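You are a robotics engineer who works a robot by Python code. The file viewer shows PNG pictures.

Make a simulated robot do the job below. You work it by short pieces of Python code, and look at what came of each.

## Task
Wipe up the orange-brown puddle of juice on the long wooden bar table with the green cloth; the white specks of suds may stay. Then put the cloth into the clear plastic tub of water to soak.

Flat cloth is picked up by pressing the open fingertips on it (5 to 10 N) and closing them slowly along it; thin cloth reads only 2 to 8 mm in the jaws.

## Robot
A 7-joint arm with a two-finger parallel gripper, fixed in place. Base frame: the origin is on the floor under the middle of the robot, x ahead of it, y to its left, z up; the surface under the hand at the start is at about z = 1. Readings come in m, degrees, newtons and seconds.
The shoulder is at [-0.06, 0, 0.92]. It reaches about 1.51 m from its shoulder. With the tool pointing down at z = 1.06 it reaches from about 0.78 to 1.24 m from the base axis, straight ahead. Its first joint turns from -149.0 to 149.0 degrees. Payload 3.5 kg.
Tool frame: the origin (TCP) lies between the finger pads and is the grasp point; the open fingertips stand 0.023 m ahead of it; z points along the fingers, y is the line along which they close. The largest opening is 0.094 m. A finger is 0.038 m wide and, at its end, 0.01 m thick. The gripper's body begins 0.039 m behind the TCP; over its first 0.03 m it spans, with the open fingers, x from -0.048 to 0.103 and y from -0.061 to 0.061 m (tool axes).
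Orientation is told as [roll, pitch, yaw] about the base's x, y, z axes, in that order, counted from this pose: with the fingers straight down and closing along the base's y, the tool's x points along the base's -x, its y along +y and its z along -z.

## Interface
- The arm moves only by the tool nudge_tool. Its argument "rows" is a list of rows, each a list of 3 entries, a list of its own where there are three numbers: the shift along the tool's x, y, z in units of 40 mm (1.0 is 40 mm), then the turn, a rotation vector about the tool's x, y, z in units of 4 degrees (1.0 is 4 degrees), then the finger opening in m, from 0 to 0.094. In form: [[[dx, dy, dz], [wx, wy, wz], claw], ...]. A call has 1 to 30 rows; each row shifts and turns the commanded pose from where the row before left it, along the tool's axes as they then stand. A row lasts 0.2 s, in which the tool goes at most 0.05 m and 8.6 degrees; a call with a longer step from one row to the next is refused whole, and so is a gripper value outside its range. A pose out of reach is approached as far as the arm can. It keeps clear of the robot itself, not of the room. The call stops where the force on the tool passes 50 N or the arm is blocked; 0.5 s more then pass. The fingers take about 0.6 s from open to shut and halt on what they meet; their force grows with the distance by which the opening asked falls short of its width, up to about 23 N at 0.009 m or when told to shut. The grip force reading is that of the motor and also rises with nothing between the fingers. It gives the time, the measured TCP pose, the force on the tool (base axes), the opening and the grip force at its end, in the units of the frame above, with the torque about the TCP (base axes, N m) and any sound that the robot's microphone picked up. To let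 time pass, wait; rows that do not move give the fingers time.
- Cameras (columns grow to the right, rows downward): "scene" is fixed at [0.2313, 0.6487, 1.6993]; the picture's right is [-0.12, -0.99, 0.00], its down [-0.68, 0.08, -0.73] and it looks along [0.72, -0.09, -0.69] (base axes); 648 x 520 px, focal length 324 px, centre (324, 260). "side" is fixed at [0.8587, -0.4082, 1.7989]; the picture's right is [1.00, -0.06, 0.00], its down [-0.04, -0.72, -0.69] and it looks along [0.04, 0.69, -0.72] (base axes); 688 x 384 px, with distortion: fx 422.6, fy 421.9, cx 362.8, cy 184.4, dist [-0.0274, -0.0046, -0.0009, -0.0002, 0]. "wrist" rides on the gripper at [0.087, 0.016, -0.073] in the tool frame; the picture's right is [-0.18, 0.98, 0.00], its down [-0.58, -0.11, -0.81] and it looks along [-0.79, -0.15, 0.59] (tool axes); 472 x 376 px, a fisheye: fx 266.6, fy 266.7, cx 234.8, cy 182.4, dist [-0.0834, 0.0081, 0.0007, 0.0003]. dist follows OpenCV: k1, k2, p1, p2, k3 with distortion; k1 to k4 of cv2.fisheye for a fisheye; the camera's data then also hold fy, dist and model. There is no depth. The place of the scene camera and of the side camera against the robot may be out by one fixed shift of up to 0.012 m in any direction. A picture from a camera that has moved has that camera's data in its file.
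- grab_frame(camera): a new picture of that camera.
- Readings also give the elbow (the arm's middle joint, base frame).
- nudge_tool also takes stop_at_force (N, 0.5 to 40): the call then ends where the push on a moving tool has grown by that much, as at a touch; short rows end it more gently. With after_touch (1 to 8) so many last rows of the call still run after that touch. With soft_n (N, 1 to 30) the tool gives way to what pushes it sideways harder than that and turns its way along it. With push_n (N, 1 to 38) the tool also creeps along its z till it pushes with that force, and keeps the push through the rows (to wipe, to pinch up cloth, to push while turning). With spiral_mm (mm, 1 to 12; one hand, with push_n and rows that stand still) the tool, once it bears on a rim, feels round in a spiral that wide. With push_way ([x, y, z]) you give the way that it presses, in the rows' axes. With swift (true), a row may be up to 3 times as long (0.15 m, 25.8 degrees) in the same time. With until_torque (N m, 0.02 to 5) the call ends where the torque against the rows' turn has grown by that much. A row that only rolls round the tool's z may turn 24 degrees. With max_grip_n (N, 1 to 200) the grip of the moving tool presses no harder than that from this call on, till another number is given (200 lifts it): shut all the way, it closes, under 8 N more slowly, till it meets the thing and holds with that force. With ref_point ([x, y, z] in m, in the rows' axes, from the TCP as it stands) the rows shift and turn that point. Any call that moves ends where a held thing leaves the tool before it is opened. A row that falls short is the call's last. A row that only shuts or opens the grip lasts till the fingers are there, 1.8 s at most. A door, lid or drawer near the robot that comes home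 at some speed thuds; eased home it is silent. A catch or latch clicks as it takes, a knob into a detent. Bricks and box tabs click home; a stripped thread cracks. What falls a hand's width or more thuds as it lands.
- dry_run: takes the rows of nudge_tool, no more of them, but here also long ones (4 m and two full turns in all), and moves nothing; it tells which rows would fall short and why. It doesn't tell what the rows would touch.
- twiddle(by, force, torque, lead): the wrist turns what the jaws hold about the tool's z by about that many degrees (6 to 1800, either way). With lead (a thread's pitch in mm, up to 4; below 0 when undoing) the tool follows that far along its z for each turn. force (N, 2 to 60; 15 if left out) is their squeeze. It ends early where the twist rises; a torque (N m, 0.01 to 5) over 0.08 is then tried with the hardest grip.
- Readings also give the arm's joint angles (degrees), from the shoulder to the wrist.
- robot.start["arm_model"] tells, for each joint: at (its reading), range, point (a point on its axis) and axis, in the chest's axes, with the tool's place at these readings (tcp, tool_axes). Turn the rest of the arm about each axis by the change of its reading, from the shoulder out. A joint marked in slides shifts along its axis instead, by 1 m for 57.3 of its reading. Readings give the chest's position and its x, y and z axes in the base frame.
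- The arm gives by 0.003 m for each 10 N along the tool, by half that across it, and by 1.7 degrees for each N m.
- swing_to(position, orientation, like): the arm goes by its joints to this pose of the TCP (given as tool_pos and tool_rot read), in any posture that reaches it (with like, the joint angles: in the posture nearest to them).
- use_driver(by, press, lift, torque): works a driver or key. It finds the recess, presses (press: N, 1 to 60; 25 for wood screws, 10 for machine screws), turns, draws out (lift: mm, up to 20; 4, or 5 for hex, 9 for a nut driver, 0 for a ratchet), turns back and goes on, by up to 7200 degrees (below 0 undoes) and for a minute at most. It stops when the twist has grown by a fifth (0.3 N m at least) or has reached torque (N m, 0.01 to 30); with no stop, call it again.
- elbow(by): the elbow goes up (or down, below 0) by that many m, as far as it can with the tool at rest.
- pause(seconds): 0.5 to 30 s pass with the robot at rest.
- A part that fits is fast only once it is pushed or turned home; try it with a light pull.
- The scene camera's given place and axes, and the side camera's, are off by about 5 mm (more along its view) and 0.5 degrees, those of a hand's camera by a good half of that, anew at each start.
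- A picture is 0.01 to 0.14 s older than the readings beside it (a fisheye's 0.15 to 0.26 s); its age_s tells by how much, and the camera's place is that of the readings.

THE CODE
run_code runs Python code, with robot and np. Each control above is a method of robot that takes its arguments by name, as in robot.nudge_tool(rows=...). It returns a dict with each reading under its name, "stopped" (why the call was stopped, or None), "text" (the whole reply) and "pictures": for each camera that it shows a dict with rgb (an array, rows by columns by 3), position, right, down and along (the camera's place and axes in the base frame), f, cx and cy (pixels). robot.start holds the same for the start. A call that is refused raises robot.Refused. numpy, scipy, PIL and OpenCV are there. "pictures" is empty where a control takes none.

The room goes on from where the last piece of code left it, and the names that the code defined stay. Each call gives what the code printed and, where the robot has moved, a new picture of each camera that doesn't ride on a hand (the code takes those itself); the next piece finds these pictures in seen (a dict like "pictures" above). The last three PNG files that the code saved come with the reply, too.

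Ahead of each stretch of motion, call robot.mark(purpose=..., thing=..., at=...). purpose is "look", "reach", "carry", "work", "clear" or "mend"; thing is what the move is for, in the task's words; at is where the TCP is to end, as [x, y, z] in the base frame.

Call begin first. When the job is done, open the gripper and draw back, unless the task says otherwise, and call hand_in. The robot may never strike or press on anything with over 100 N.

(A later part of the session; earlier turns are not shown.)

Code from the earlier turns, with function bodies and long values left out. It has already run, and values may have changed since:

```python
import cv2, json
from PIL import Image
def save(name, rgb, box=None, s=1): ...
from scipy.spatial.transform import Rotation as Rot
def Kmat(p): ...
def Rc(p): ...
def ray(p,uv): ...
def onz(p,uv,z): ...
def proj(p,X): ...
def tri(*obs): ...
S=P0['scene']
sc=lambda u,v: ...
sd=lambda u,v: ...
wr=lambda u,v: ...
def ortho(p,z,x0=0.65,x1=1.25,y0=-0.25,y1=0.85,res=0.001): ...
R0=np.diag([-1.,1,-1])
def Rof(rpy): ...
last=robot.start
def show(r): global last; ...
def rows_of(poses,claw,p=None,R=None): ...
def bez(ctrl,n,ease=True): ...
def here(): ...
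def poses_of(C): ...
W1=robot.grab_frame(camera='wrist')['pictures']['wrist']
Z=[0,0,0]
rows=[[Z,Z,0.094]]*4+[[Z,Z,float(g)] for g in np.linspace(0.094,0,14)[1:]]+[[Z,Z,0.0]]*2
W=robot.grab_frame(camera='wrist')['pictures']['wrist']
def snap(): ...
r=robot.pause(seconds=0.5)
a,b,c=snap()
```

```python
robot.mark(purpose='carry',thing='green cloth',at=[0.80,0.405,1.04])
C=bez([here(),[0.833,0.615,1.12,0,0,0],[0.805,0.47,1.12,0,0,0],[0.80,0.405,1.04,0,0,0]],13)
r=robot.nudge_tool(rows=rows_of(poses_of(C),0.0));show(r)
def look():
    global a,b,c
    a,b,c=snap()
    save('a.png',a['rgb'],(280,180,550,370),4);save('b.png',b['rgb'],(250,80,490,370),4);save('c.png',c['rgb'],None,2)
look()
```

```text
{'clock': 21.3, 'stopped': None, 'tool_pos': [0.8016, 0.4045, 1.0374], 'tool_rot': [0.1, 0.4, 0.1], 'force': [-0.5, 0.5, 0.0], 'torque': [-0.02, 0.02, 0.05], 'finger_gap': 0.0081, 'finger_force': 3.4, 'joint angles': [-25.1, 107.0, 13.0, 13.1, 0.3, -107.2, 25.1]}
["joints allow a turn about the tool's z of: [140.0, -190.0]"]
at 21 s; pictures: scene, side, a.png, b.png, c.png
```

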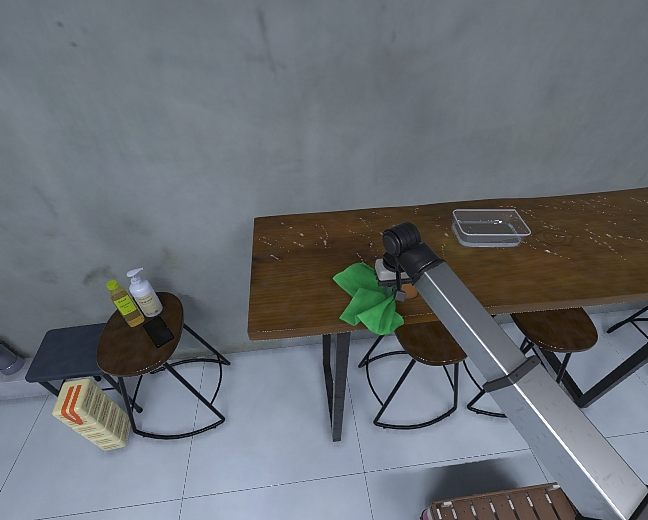

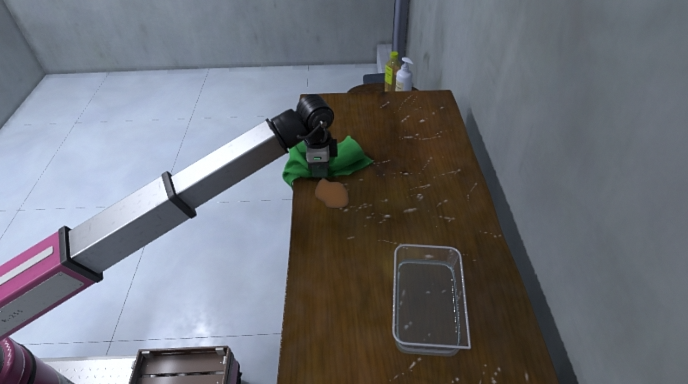

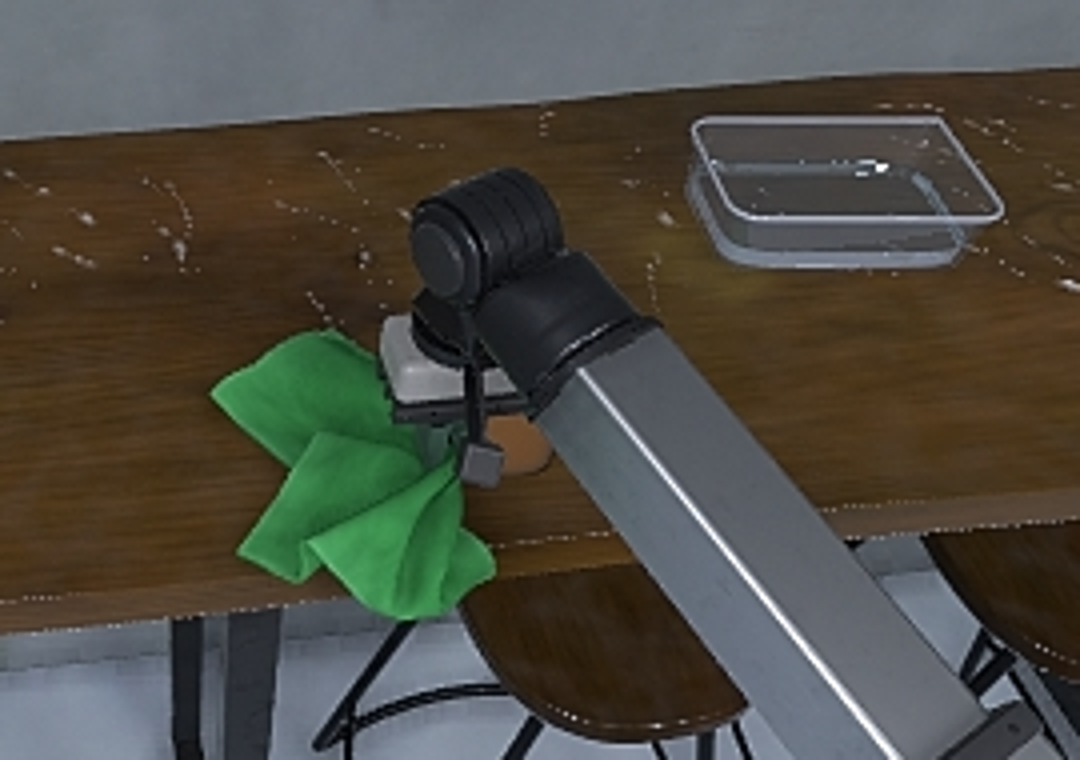

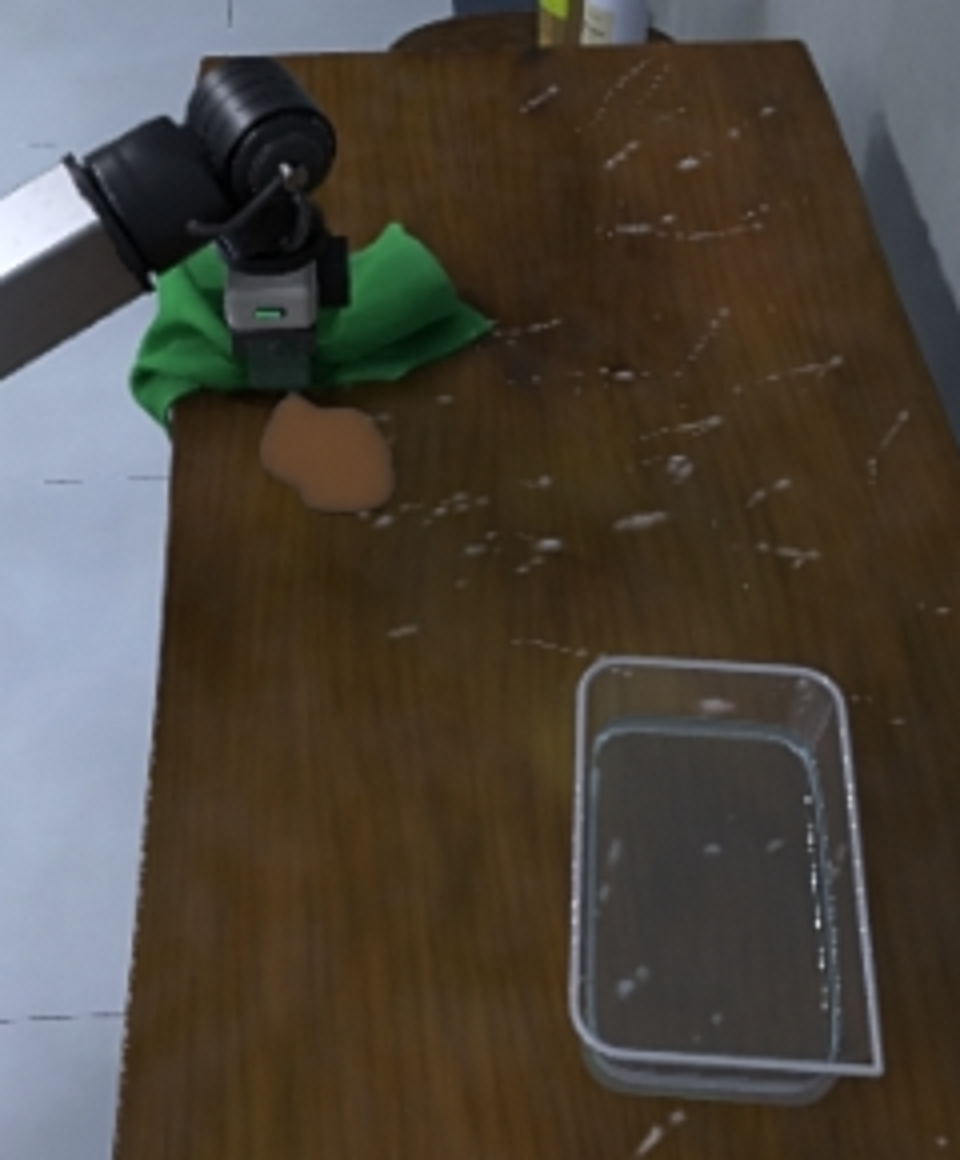

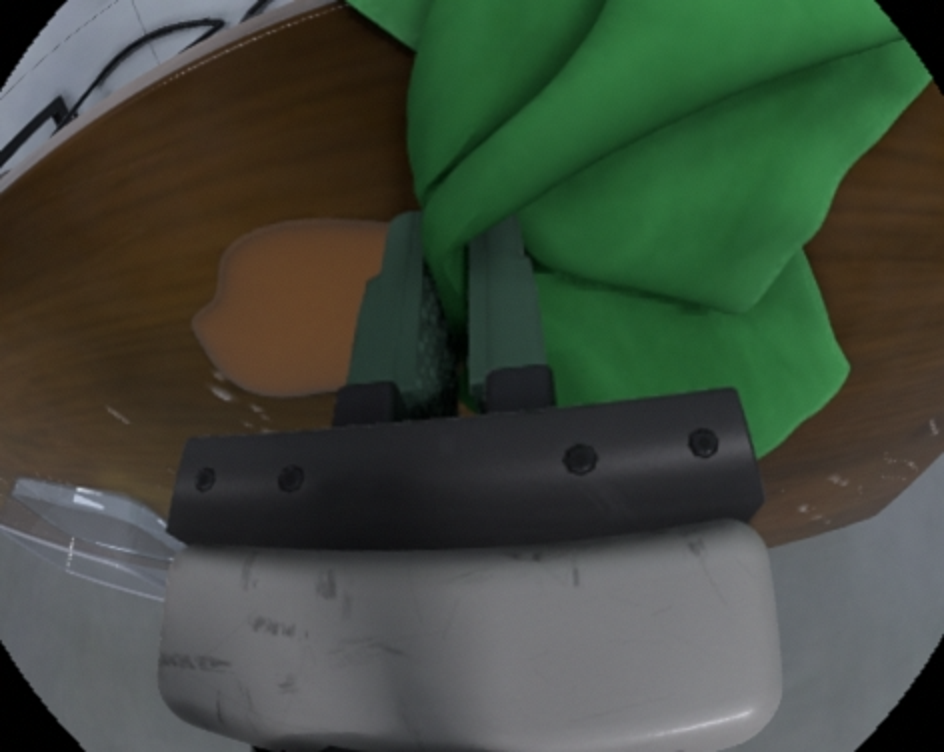

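```python
robot.mark(purpose='work',thing='puddle of juice',at=[0.808,0.255,1.028])
p=np.array(last['tool_pos']);R=Rof(last['tool_rot'])
C=bez([p,[0.803,0.33,p[2]],[0.808,0.255,p[2]]],15)
rows=[[Z,Z,0.0]]*3+rows_of([(q,R) for q in C],0.0)
r=robot.nudge_tool(rows=rows,push_n=5);show(r)
look()
```

```text
{'clock': 25.4, 'stopped': None, 'tool_pos': [0.8055, 0.2562, 1.0316], 'tool_rot': [0.4, 0.4, 0.0], 'force': [-0.7, 2.3, 4.1], 'torque': [0.1, -0.03, 0.04], 'finger_gap': 0.0084, 'finger_force': 4.8, 'joint angles': [-16.3, 107.5, 11.6, 11.7, 0.6, -107.6, 16.4]}
["joints allow a turn about the tool's z of: [150.0, -180.0]"]
at 26 s; pictures: scene, side, a.png, b.png, c.png
```

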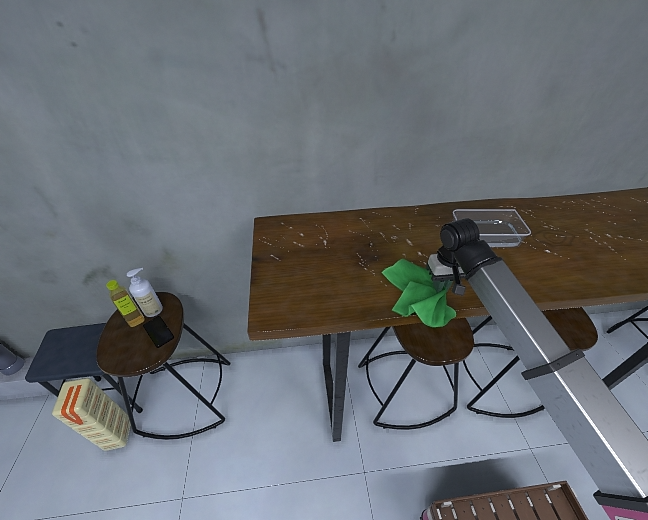

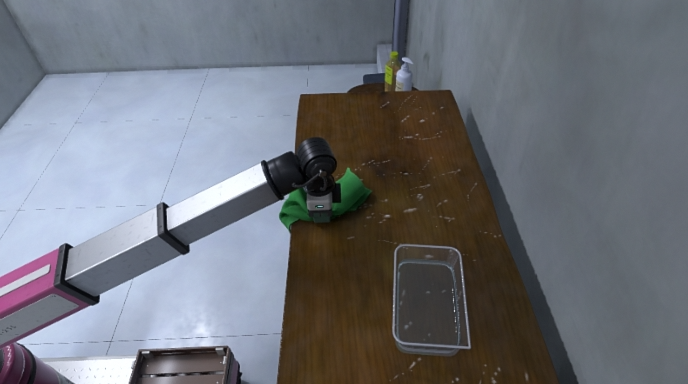

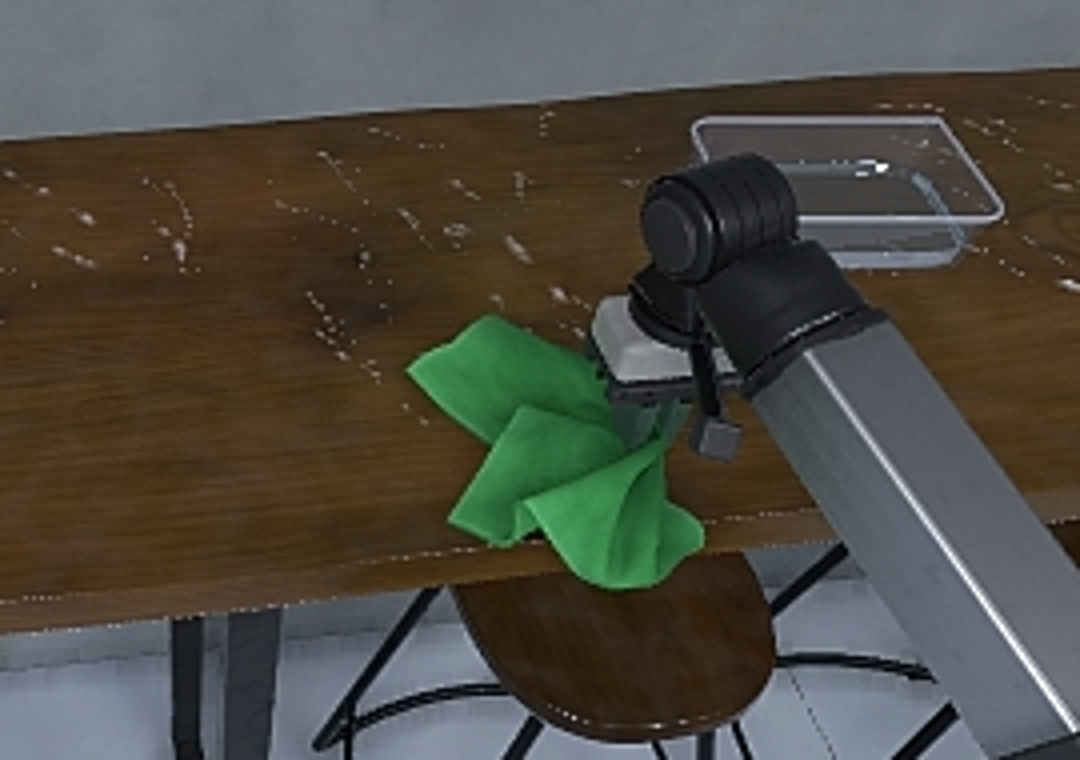

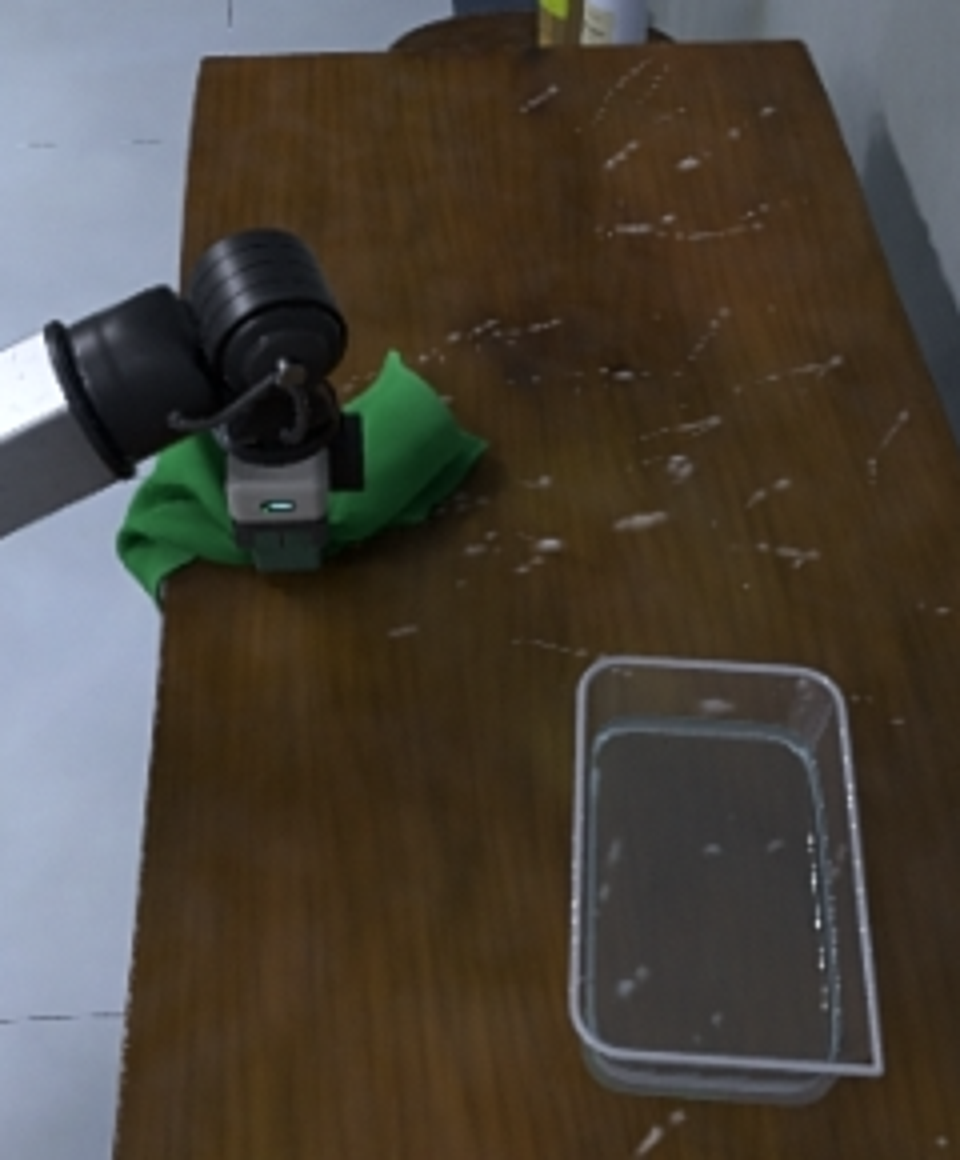

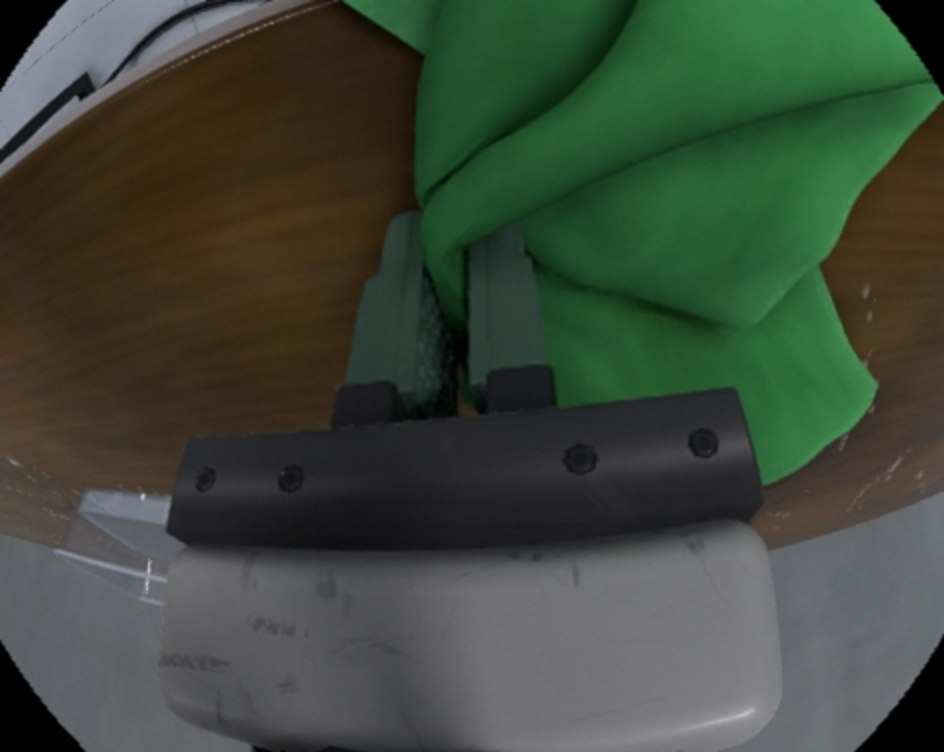

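```python
cw=dict(c);Rn=Rof(last['tool_rot']);Ro=Rof([0.1,0.4,0.1]);M=Ro@Rn.T
cw['position']=np.array([0.8016,0.4045,1.0374])+M@(c['position']-np.array(last['tool_pos']))
for k in('right','down','along'):cw[k]=M@c[k]
print(onz(cw,[wr(*q) for q in [(385,222),(320,218),(260,226),(220,258),(215,295),(192,325),(225,378),(285,397),(340,393)]],1.0).round(3))
```

```text
[[0.796 0.383 1.   ]
 [0.79  0.366 1.   ]
 [0.788 0.348 1.   ]
 [0.795 0.33  1.   ]
 [0.809 0.319 1.   ]
 [0.82  0.302 1.   ]
 [0.852 0.297 1.   ]
 [0.869 0.317 1.   ]
 [0.87  0.341 1.   ]]
at 26 s; pictures: none, as the robot has not moved
```

```python
def poly(pts,n,smooth=0.012):
    from scipy.ndimage import gaussian_filter1d
    pts=np.array(pts,float);s=np.r_[0,np.cumsum(np.linalg.norm(np.diff(pts[:,:3],axis=0),axis=1))]
    t=np.arange(0,s[-1],0.0005);Q=np.array([np.interp(t,s,pts[:,k]) for k in range(pts.shape[1])]).T
    k=int(smooth/0.0005);Q=np.r_[np.repeat(Q[:1],k,0),Q,np.repeat(pts[-1:],2*k,0)]
    Q=gaussian_filter1d(Q,k,axis=0,mode='nearest')
    return Q[np.round(np.linspace(0,len(Q)-1,n+1)[1:]).astype(int)]
robot.mark(purpose='work',thing='puddle of juice',at=[0.857,0.25,1.031])
p=np.array(last['tool_pos']);z=p[2]
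C=poly([p,[0.830,0.258,z],[0.830,0.392,z],[0.857,0.392,z],[0.857,0.25,z]],30,0.008)
r=robot.nudge_tool(rows=rows_of([(q,Rof([0.2,0.1,0])) for q in C],0.0),push_n=5);show(r)
look()
```

```text
{'clock': 31.9, 'stopped': None, 'tool_pos': [0.8562, 0.2494, 1.0312], 'tool_rot': [0.0, -0.2, 0.3], 'force': [0.6, 3.8, 4.8], 'torque': [0.09, -0.02, 0.0], 'finger_gap': 0.0083, 'finger_force': 4.3, 'joint angles': [-15.2, 106.6, 12.9, 13.0, 0.0, -106.4, 15.0]}
["joints allow a turn about the tool's z of: [150.0, -180.0]"]
at 32 s; pictures: scene, side, a.png, b.png, c.png
```

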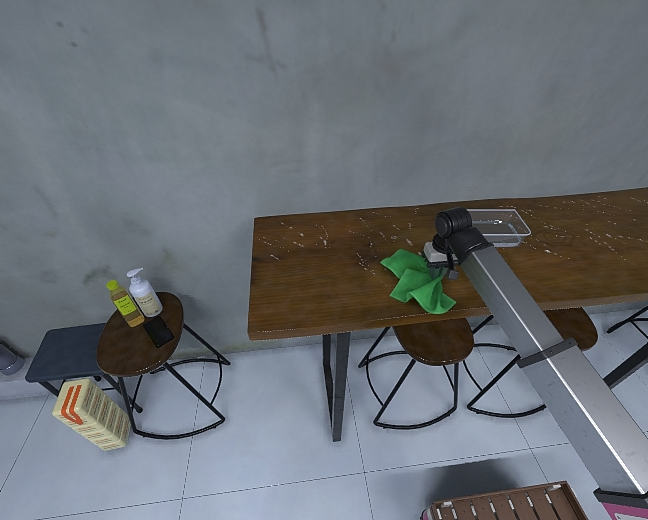

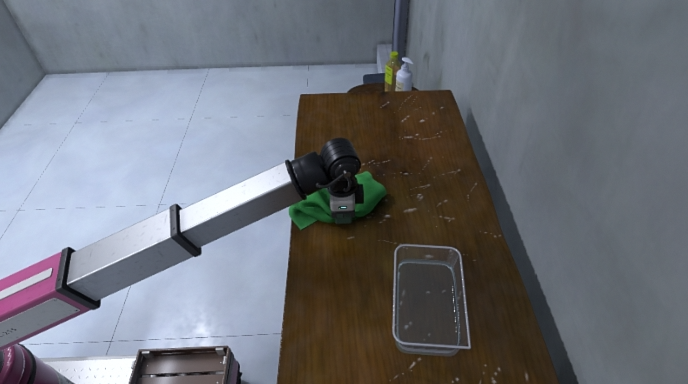

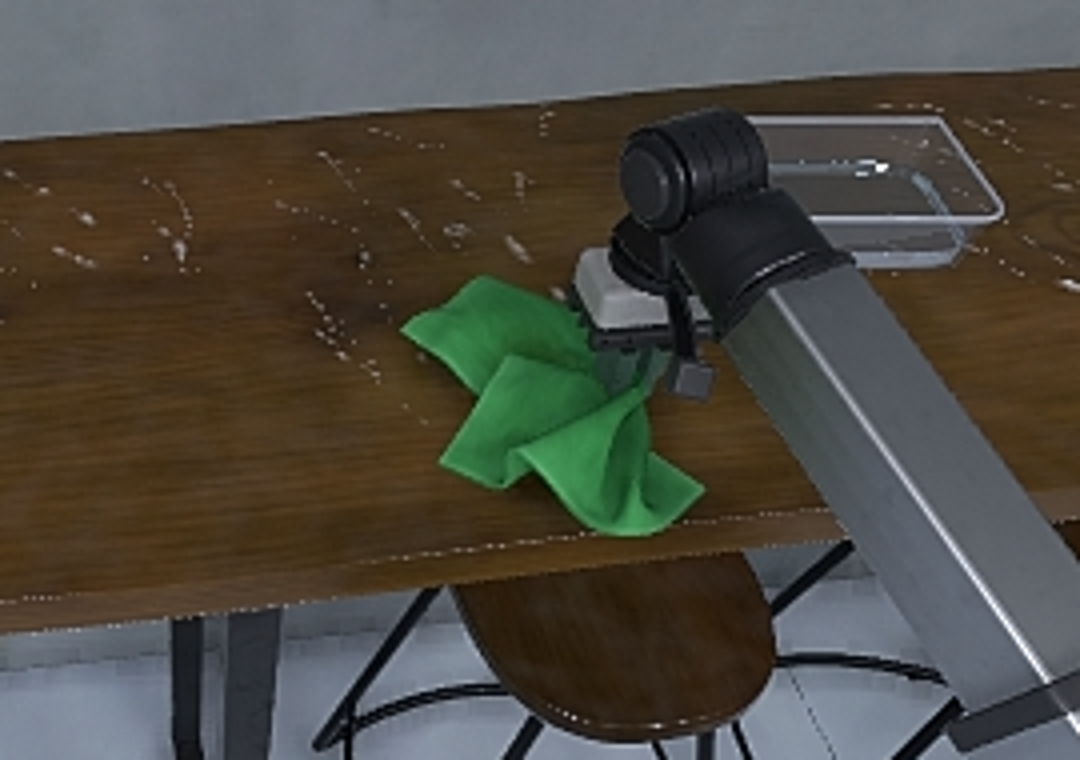

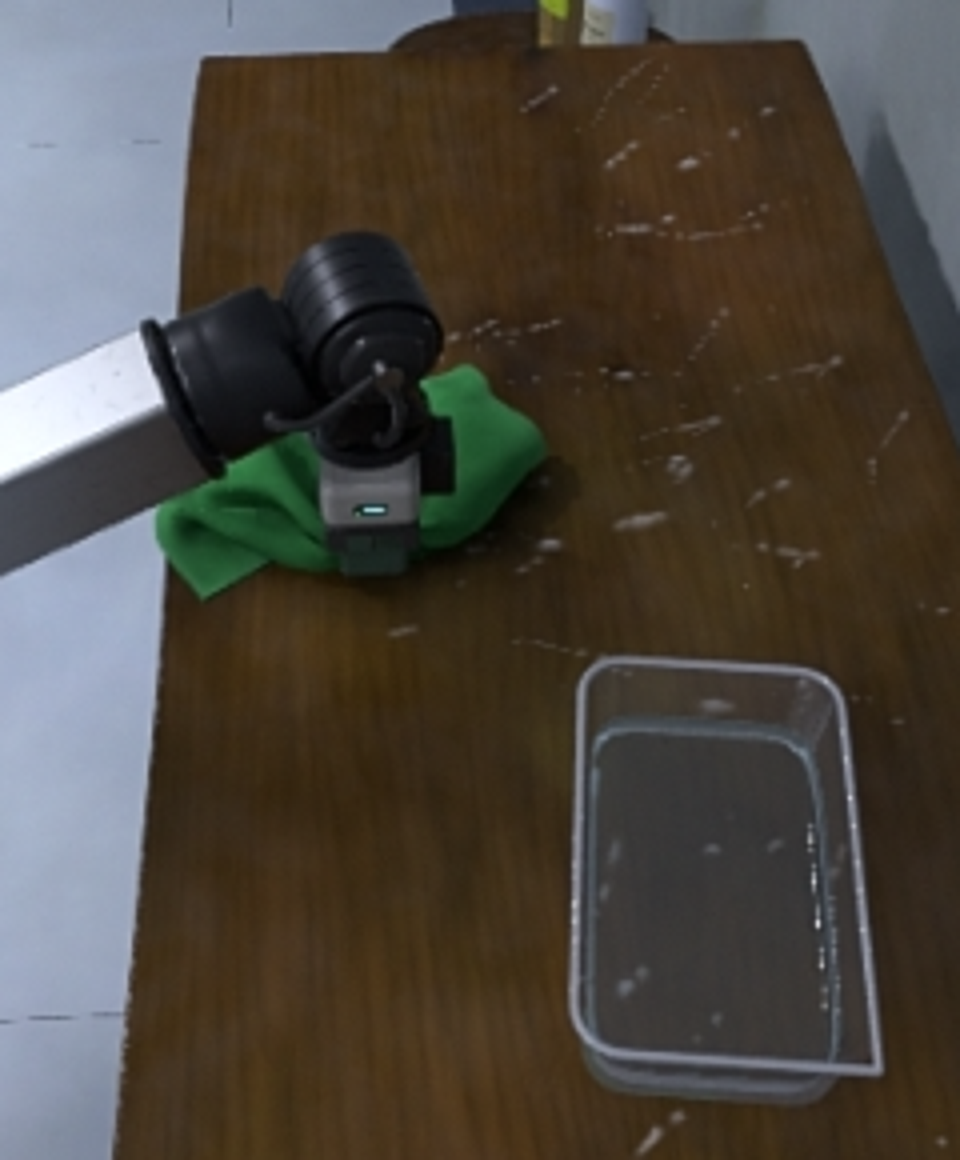

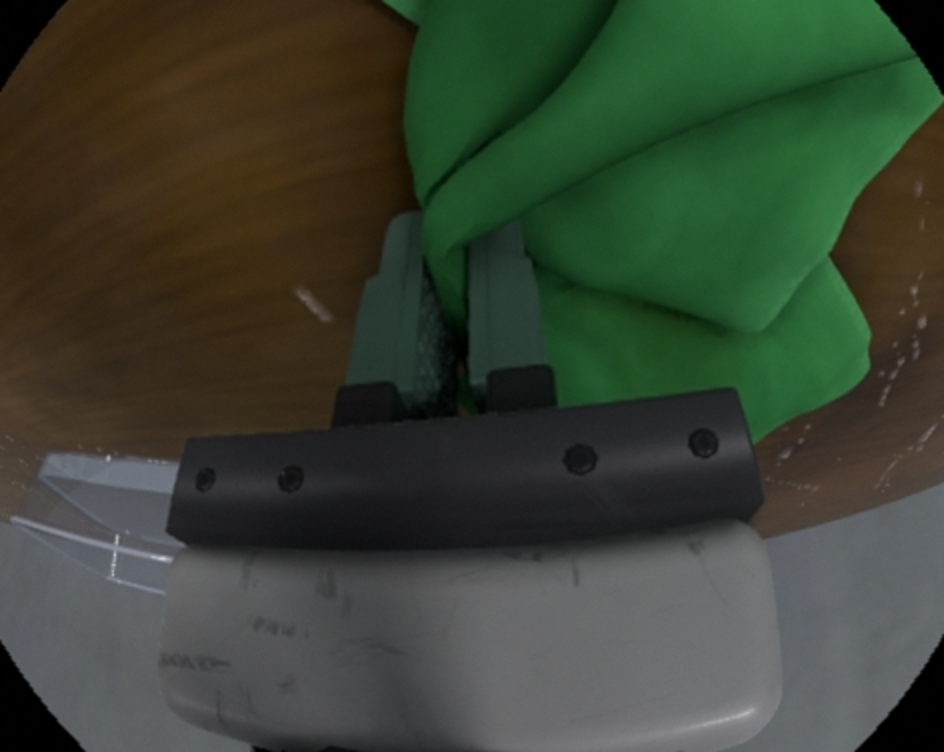

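```python
robot.mark(purpose='carry',thing='green cloth',at=[0.89,0.22,1.25])
C=bez([here(),[0.86,0.25,1.15,0,-1.5,0],[0.89,0.22,1.25,0,-4,0]],13)
rows=rows_of(poses_of(C),0.0)
d=robot.dry_run(rows=rows);print(d['text'])
if 'every row' in d['text']:
    r=robot.nudge_tool(rows=rows);show(r)
    a,b,c=snap()
    save('a.png',a['rgb'],(320,130,550,350),4.5);save('b.png',b['rgb'],(250,60,490,300),4);save('c.png',c['rgb'],None,2)
```

```text
would fall short: row 6, 7, 8, 9, 10, 11, 12 (row 6: the arm would meet the robot's body; short by 0.013 m and 0.0 degrees; no clear posture reaches the last pose from here; it does with the tool turned by [15.0, 0.0, 1.0] degrees about the base axes)
at 32 s; pictures: scene, side
```

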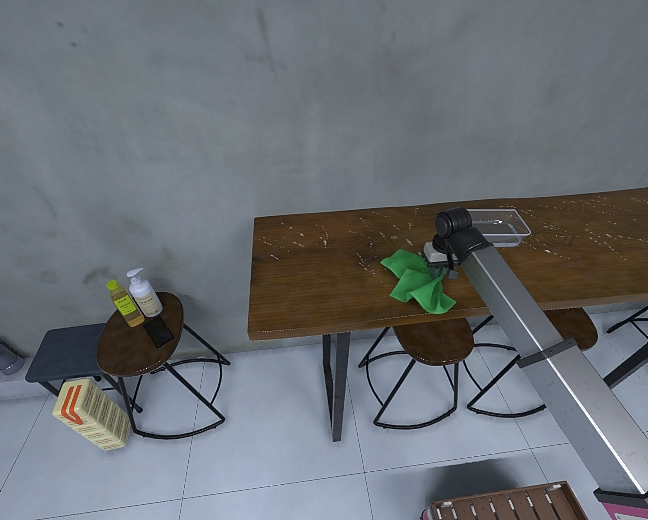

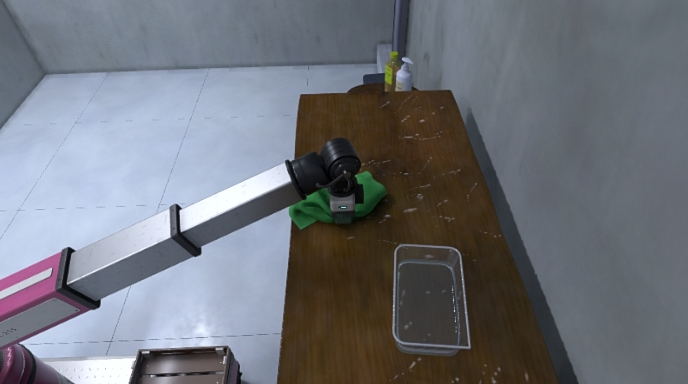

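```python
C=bez([here(),[0.86,0.25,1.15,0.5,-2.5,-20],[0.89,0.22,1.25,1,-5,-45]],14)
def Rty(roll,pitch,yaw): # yaw about the tool first, then a lean about base axes
    return Rot.from_euler('xy',[roll,pitch],degrees=True).as_matrix()@Rot.from_euler('z',yaw,degrees=True).as_matrix()@R0
def poses2(C): return [(c_[:3],Rty(*c_[3:6])) for c_ in C]
def here2():
    y,r_,p_=Rot.from_matrix(Rof(last['tool_rot'])@R0.T).as_euler('zxy',degrees=True)
    return list(last['tool_pos'])+[r_,p_,y]
rows=rows_of(poses2(C),0.0)
d=robot.dry_run(rows=rows);print(d['text'])
if 'every row' in d['text']:
    r=robot.nudge_tool(rows=rows);show(r);print(here2())
    a,b,c=snap()
    save('a.png',a['rgb'],(320,130,550,350),4.5);save('b.png',b['rgb'],(250,60,490,300),4);save('c.png',c['rgb'],None,2)
```

```text
every row is in reach
{'clock': 35.3, 'stopped': None, 'tool_pos': [0.892, 0.2201, 1.2484], 'tool_rot': [3.9, -2.7, -45.1], 'force': [-0.1, -0.5, -0.4], 'torque': [-0.01, 0.01, 0.02], 'finger_gap': 0.0079, 'finger_force': 3.0, 'joint angles': [-13.0, 117.5, 15.6, 15.7, -0.3, -112.7, 58.0]}
["joints allow a turn about the tool's z of: [110.0, -30.0]"]
[0.892, 0.2201, 1.2484, np.float64(0.8434216955318924), np.float64(-4.666792236586351), np.float64(-45.04242426914543)]
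at 36 s; pictures: scene, side, a.png, b.png, c.png
```

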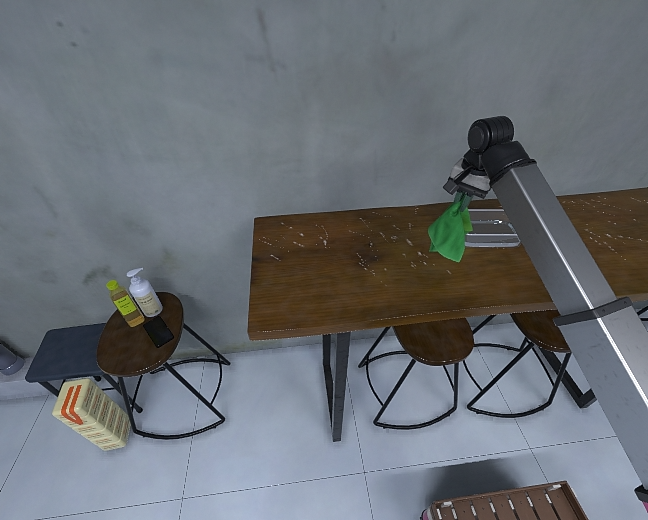

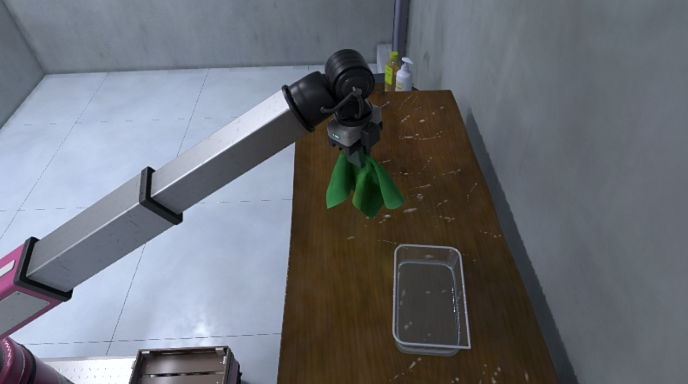

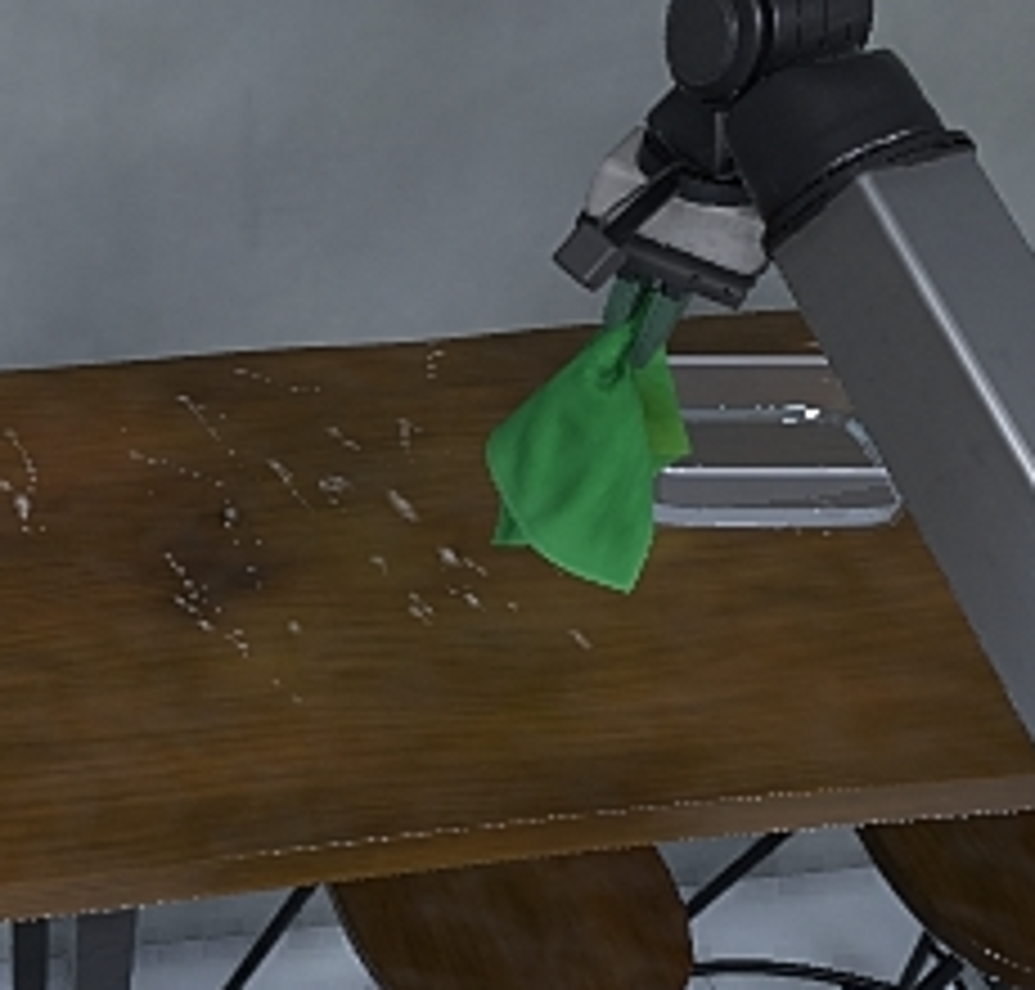

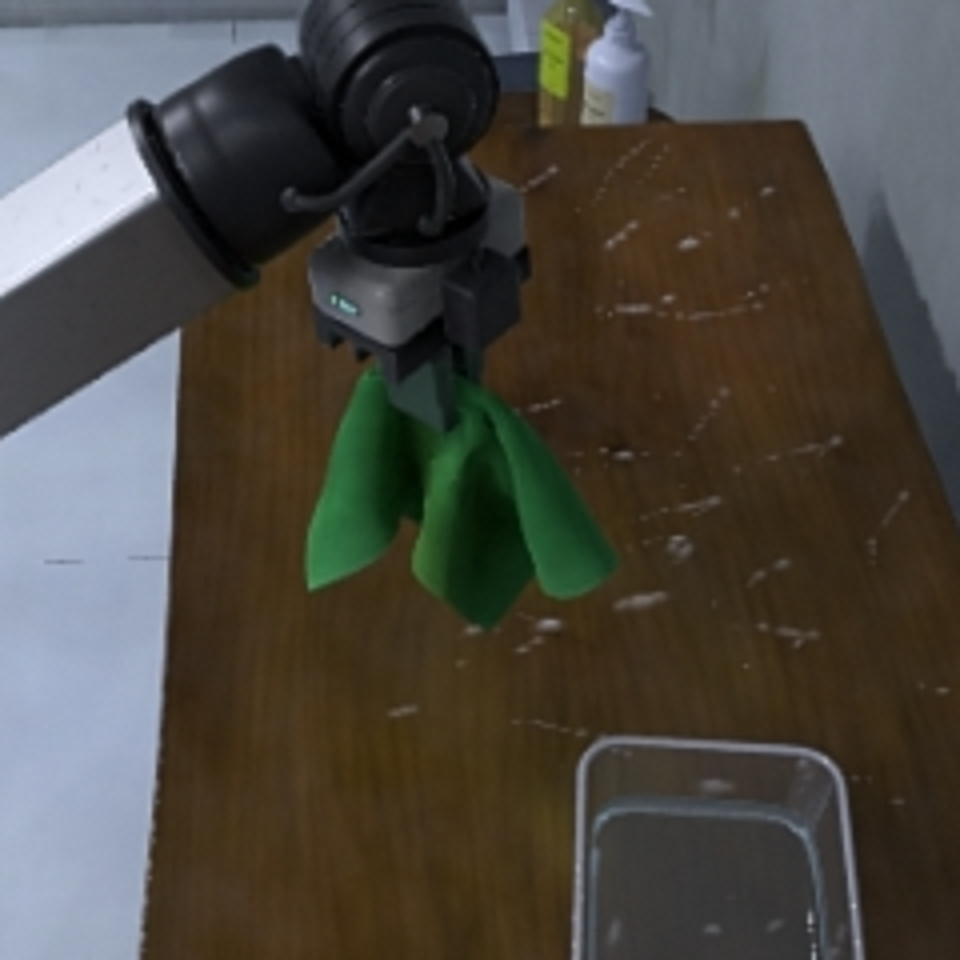

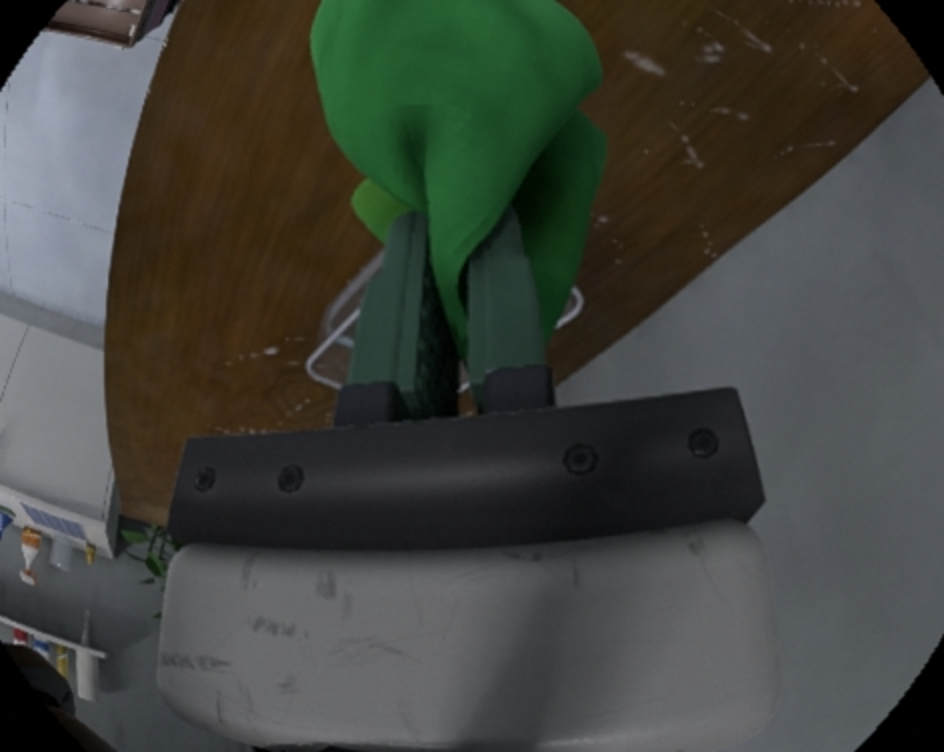

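```python
def avg(cam,n=8):
    L=[robot.grab_frame(camera=cam)['pictures'][cam] for _ in range(n)]
    p=dict(L[-1]);p['rgb']=np.mean([l['rgb'].astype(float) for l in L],0).round().astype(np.uint8);return p
a=avg('scene');b=avg('side');c=avg('wrist',2)
def br(im,g=2.0): return np.clip(im.astype(float)*g,0,255).astype(np.uint8)
box=(350,245,480,335)
cr=lambda im:im[box[1]:box[3],box[0]:box[2]]
save('cmp.png',np.vstack([br(cr(S['rgb'])),br(cr(a['rgb']))]),None,7)
def gmask(p):
    h=cv2.cvtColor(p['rgb'],cv2.COLOR_RGB2HSV);return (h[...,0]>38)&(h[...,0]<80)&(h[...,1]>120)&(h[...,2]>25)
def hull(cams,lo,hi,res=0.004):
    G=np.stack(np.meshgrid(*[np.arange(l,h,res) for l,h in zip(lo,hi)],indexing='ij'),-1).reshape(-1,3);ok=np.ones(len(G),bool)
    for p,m in cams:
        uv=np.round(proj(p,G)).astype(int);H,Wd=m.shape;ins=(uv[:,0]>=0)&(uv[:,0]<Wd)&(uv[:,1]>=0)&(uv[:,1]<H)
        v=np.ones(len(G),bool);v[ins]=m[uv[ins,1],uv[ins,0]];ok&=v
    return G[ok]
dil=lambda m,k:cv2.dilate(m.astype(np.uint8),np.ones((k,k),np.uint8))>0
mw=gmask(c).astype(np.uint8);cv2.fillPoly(mw,[np.array([[195,106],[258,104],[278,200],[370,193],[400,376],[70,376],[90,218],[166,212]])],1)
Hh=hull([(a,dil(gmask(a),3)),(b,dil(gmask(b),3)),(c,dil(mw>0,5))],(0.75,0.08,1.0),(1.05,0.38,1.26))
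for z in np.arange(1.0,1.24,0.02):
    q=Hh[(Hh[:,2]>=z)&(Hh[:,2]<z+0.02)]
    if len(q):print(round(z,2),len(q),q[:,:2].min(0).round(3),q[:,:2].max(0).round(3))
im=np.zeros((600,600,3),np.uint8)
for q in Hh[np.argsort(-Hh[:,2])]:
    col=cv2.applyColorMap(np.uint8([[np.clip((q[2]-1.02)/0.2,0,1)*255]]),cv2.COLORMAP_JET)[0,0][::-1]
    cv2.circle(im,(int((0.38-q[1])*2000),int((1.05-q[0])*2000)),5,tuple(int(x) for x in col),-1)
cv2.circle(im,(int((0.38-0.22)*2000),int((1.05-0.894)*2000)),6,(255,255,255),2)
save('hull.png',im)
A=np.array(Image.fromarray(br(a['rgb'],1.4)).crop((410,180,490,275)).resize((720,855),Image.BICUBIC));B=np.array(Image.fromarray(br(b['rgb'],1.8)).crop((318,135,413,230)).resize((855,855),Image.BICUBIC))
save('hang.png',np.hstack([A,B]))
```

```text
1.02 5 [0.914 0.216] [0.934 0.232]
1.04 366 [0.882 0.2  ] [0.978 0.248]
1.06 1287 [0.87  0.184] [0.99 0.26]
1.08 2512 [0.818 0.168] [0.986 0.272]
1.1 3666 [0.814 0.148] [0.986 0.284]
1.12 4279 [0.818 0.14 ] [0.982 0.292]
1.14 4249 [0.826 0.14 ] [0.978 0.296]
1.16 3237 [0.83 0.14] [0.974 0.3  ]
1.18 2003 [0.834 0.16 ] [0.962 0.284]
1.2 946 [0.846 0.172] [0.954 0.26 ]
1.22 235 [0.854 0.18 ] [0.938 0.24 ]
at 39 s; pictures: cmp.png, hull.png, hang.png
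```

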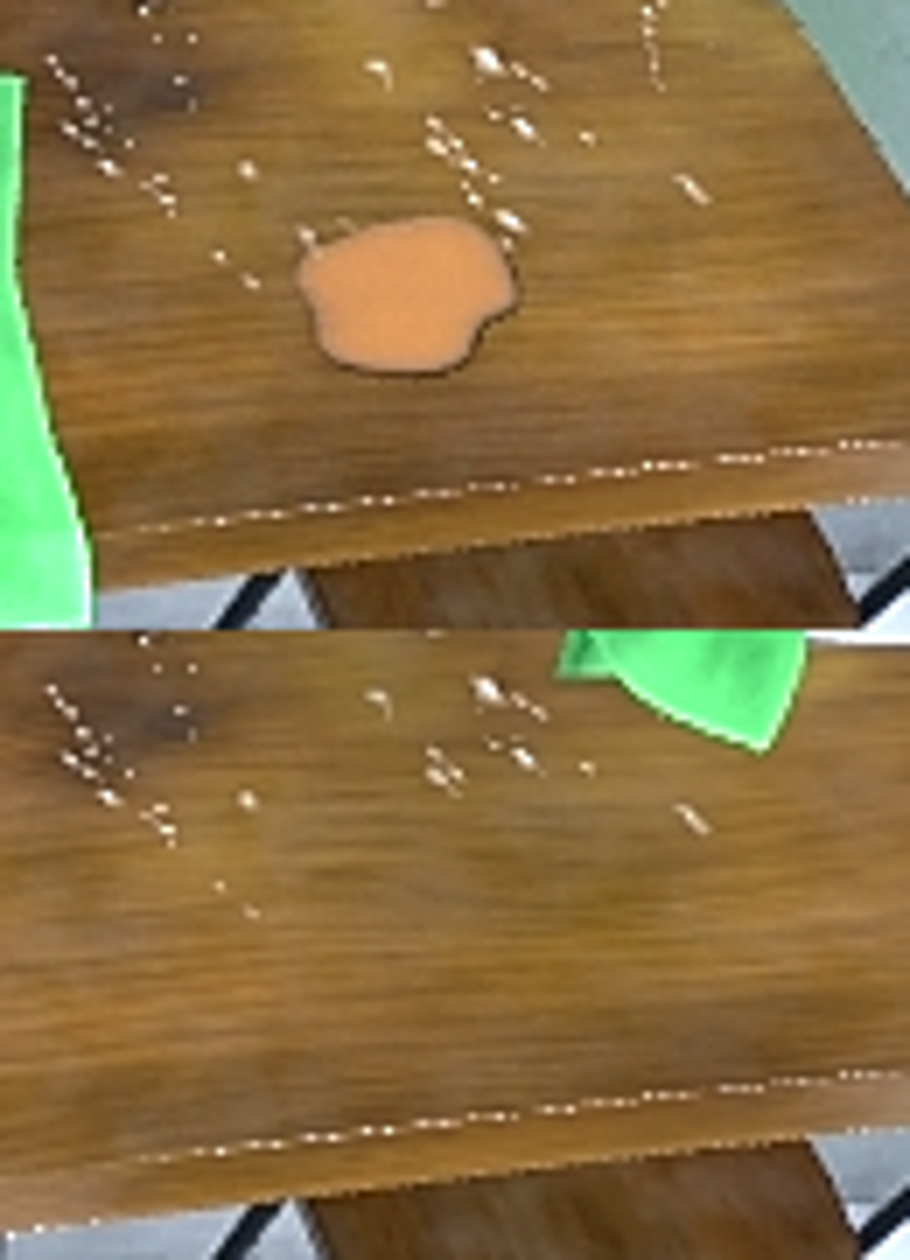

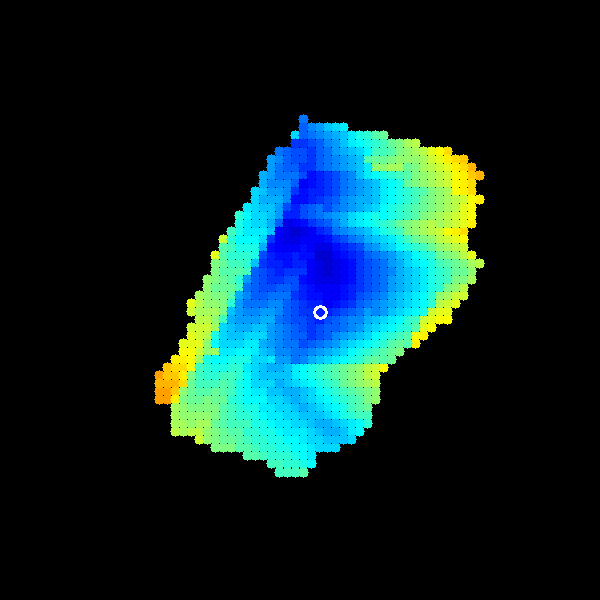

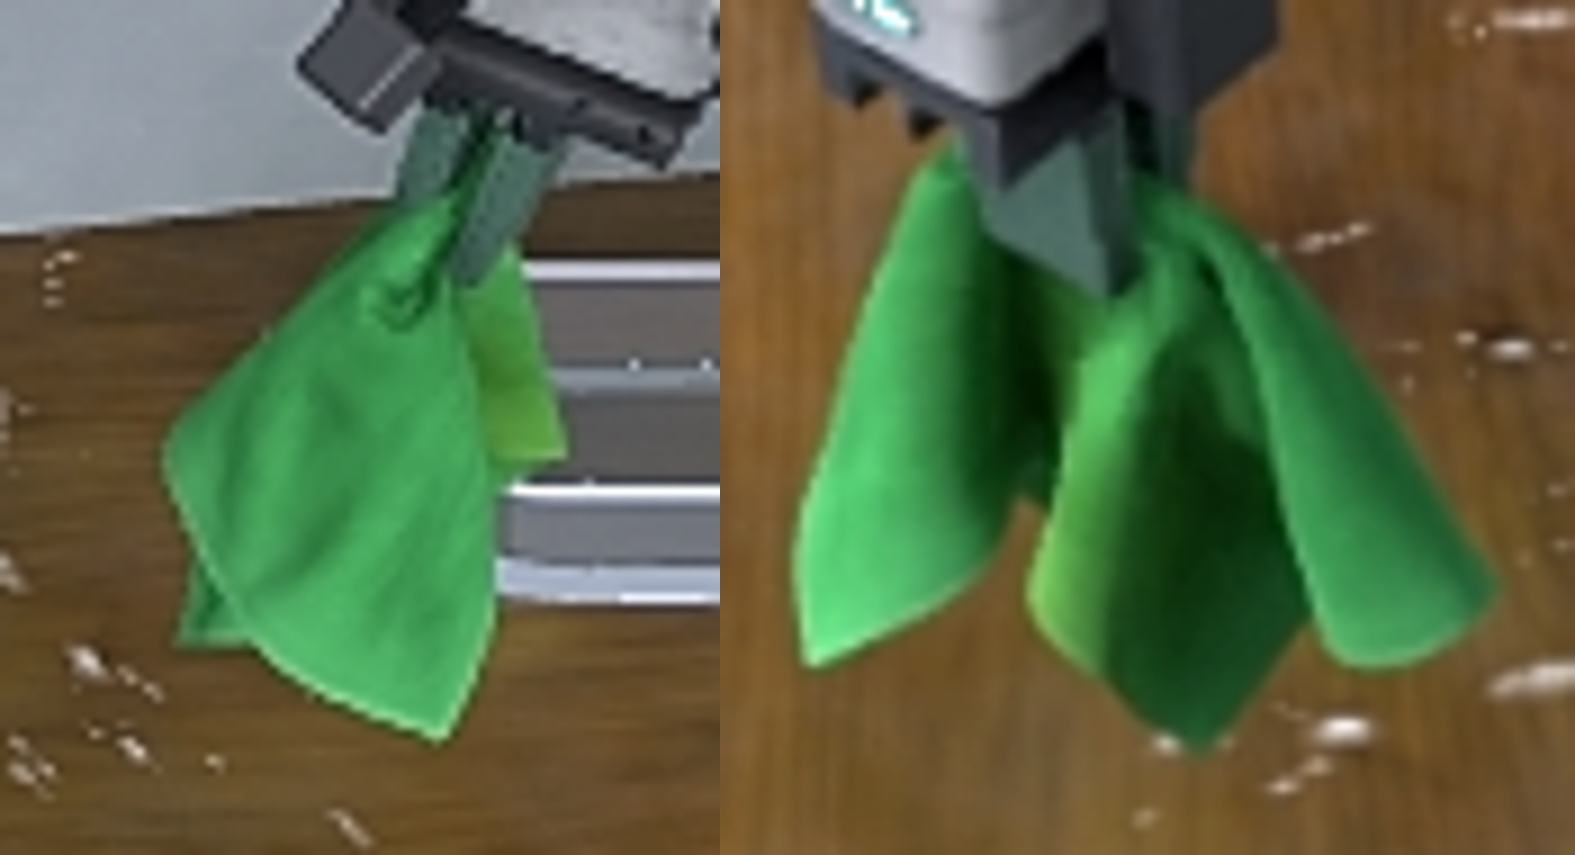

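```python
H1=Hh.copy();pose1=here2();a1,b1,c1=a,b,c
robot.mark(purpose='carry',thing='green cloth',at=[1.016,0.012,1.285])
C=bez([here2(),[0.915,0.19,1.305,1,-6.5,-62],[0.99,0.06,1.305,0.3,-5.5,-100],[1.016,0.012,1.285,0,-3.5,-113]],18)
rows=rows_of(poses2(C),0.0)
print(max(np.linalg.norm(x[1])*4 for x in rows))
d=robot.dry_run(rows=rows);print(d['text'])
def look2():
    global a,b,c
    a=avg('scene',4);b=avg('side',4);c=avg('wrist',1)
    save('a.png',br(a['rgb'],1.3),(420,120,580,280),6);save('b.png',br(b['rgb'],1.6),(340,150,540,380),4.5);save('c.png',br(c['rgb'],1.4),None,2)
if 'every row' in d['text']:
    r=robot.nudge_tool(rows=rows);show(r);print(here2())
    look2()
```

```text
6.044644663718562
every row is in reach
{'clock': 43.2, 'stopped': None, 'tool_pos': [1.0144, 0.0112, 1.2847], 'tool_rot': [3.6, 1.3, -113.2], 'force': [-0.6, -0.4, -0.3], 'torque': [-0.01, -0.01, 0.04], 'finger_gap': 0.0079, 'finger_force': 3.0, 'joint angles': [-0.6, 116.8, 18.6, 18.7, -0.3, -113.0, 113.7]}
["joints allow a turn about the tool's z of: [50.0, -90.0]"]
[1.0144, 0.0112, 1.2847, np.float64(-0.2248426933940466), np.float64(-3.820640797587115), np.float64(-113.23335654233014)]
at 45 s; pictures: scene, side, a.png, b.png, c.png
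```

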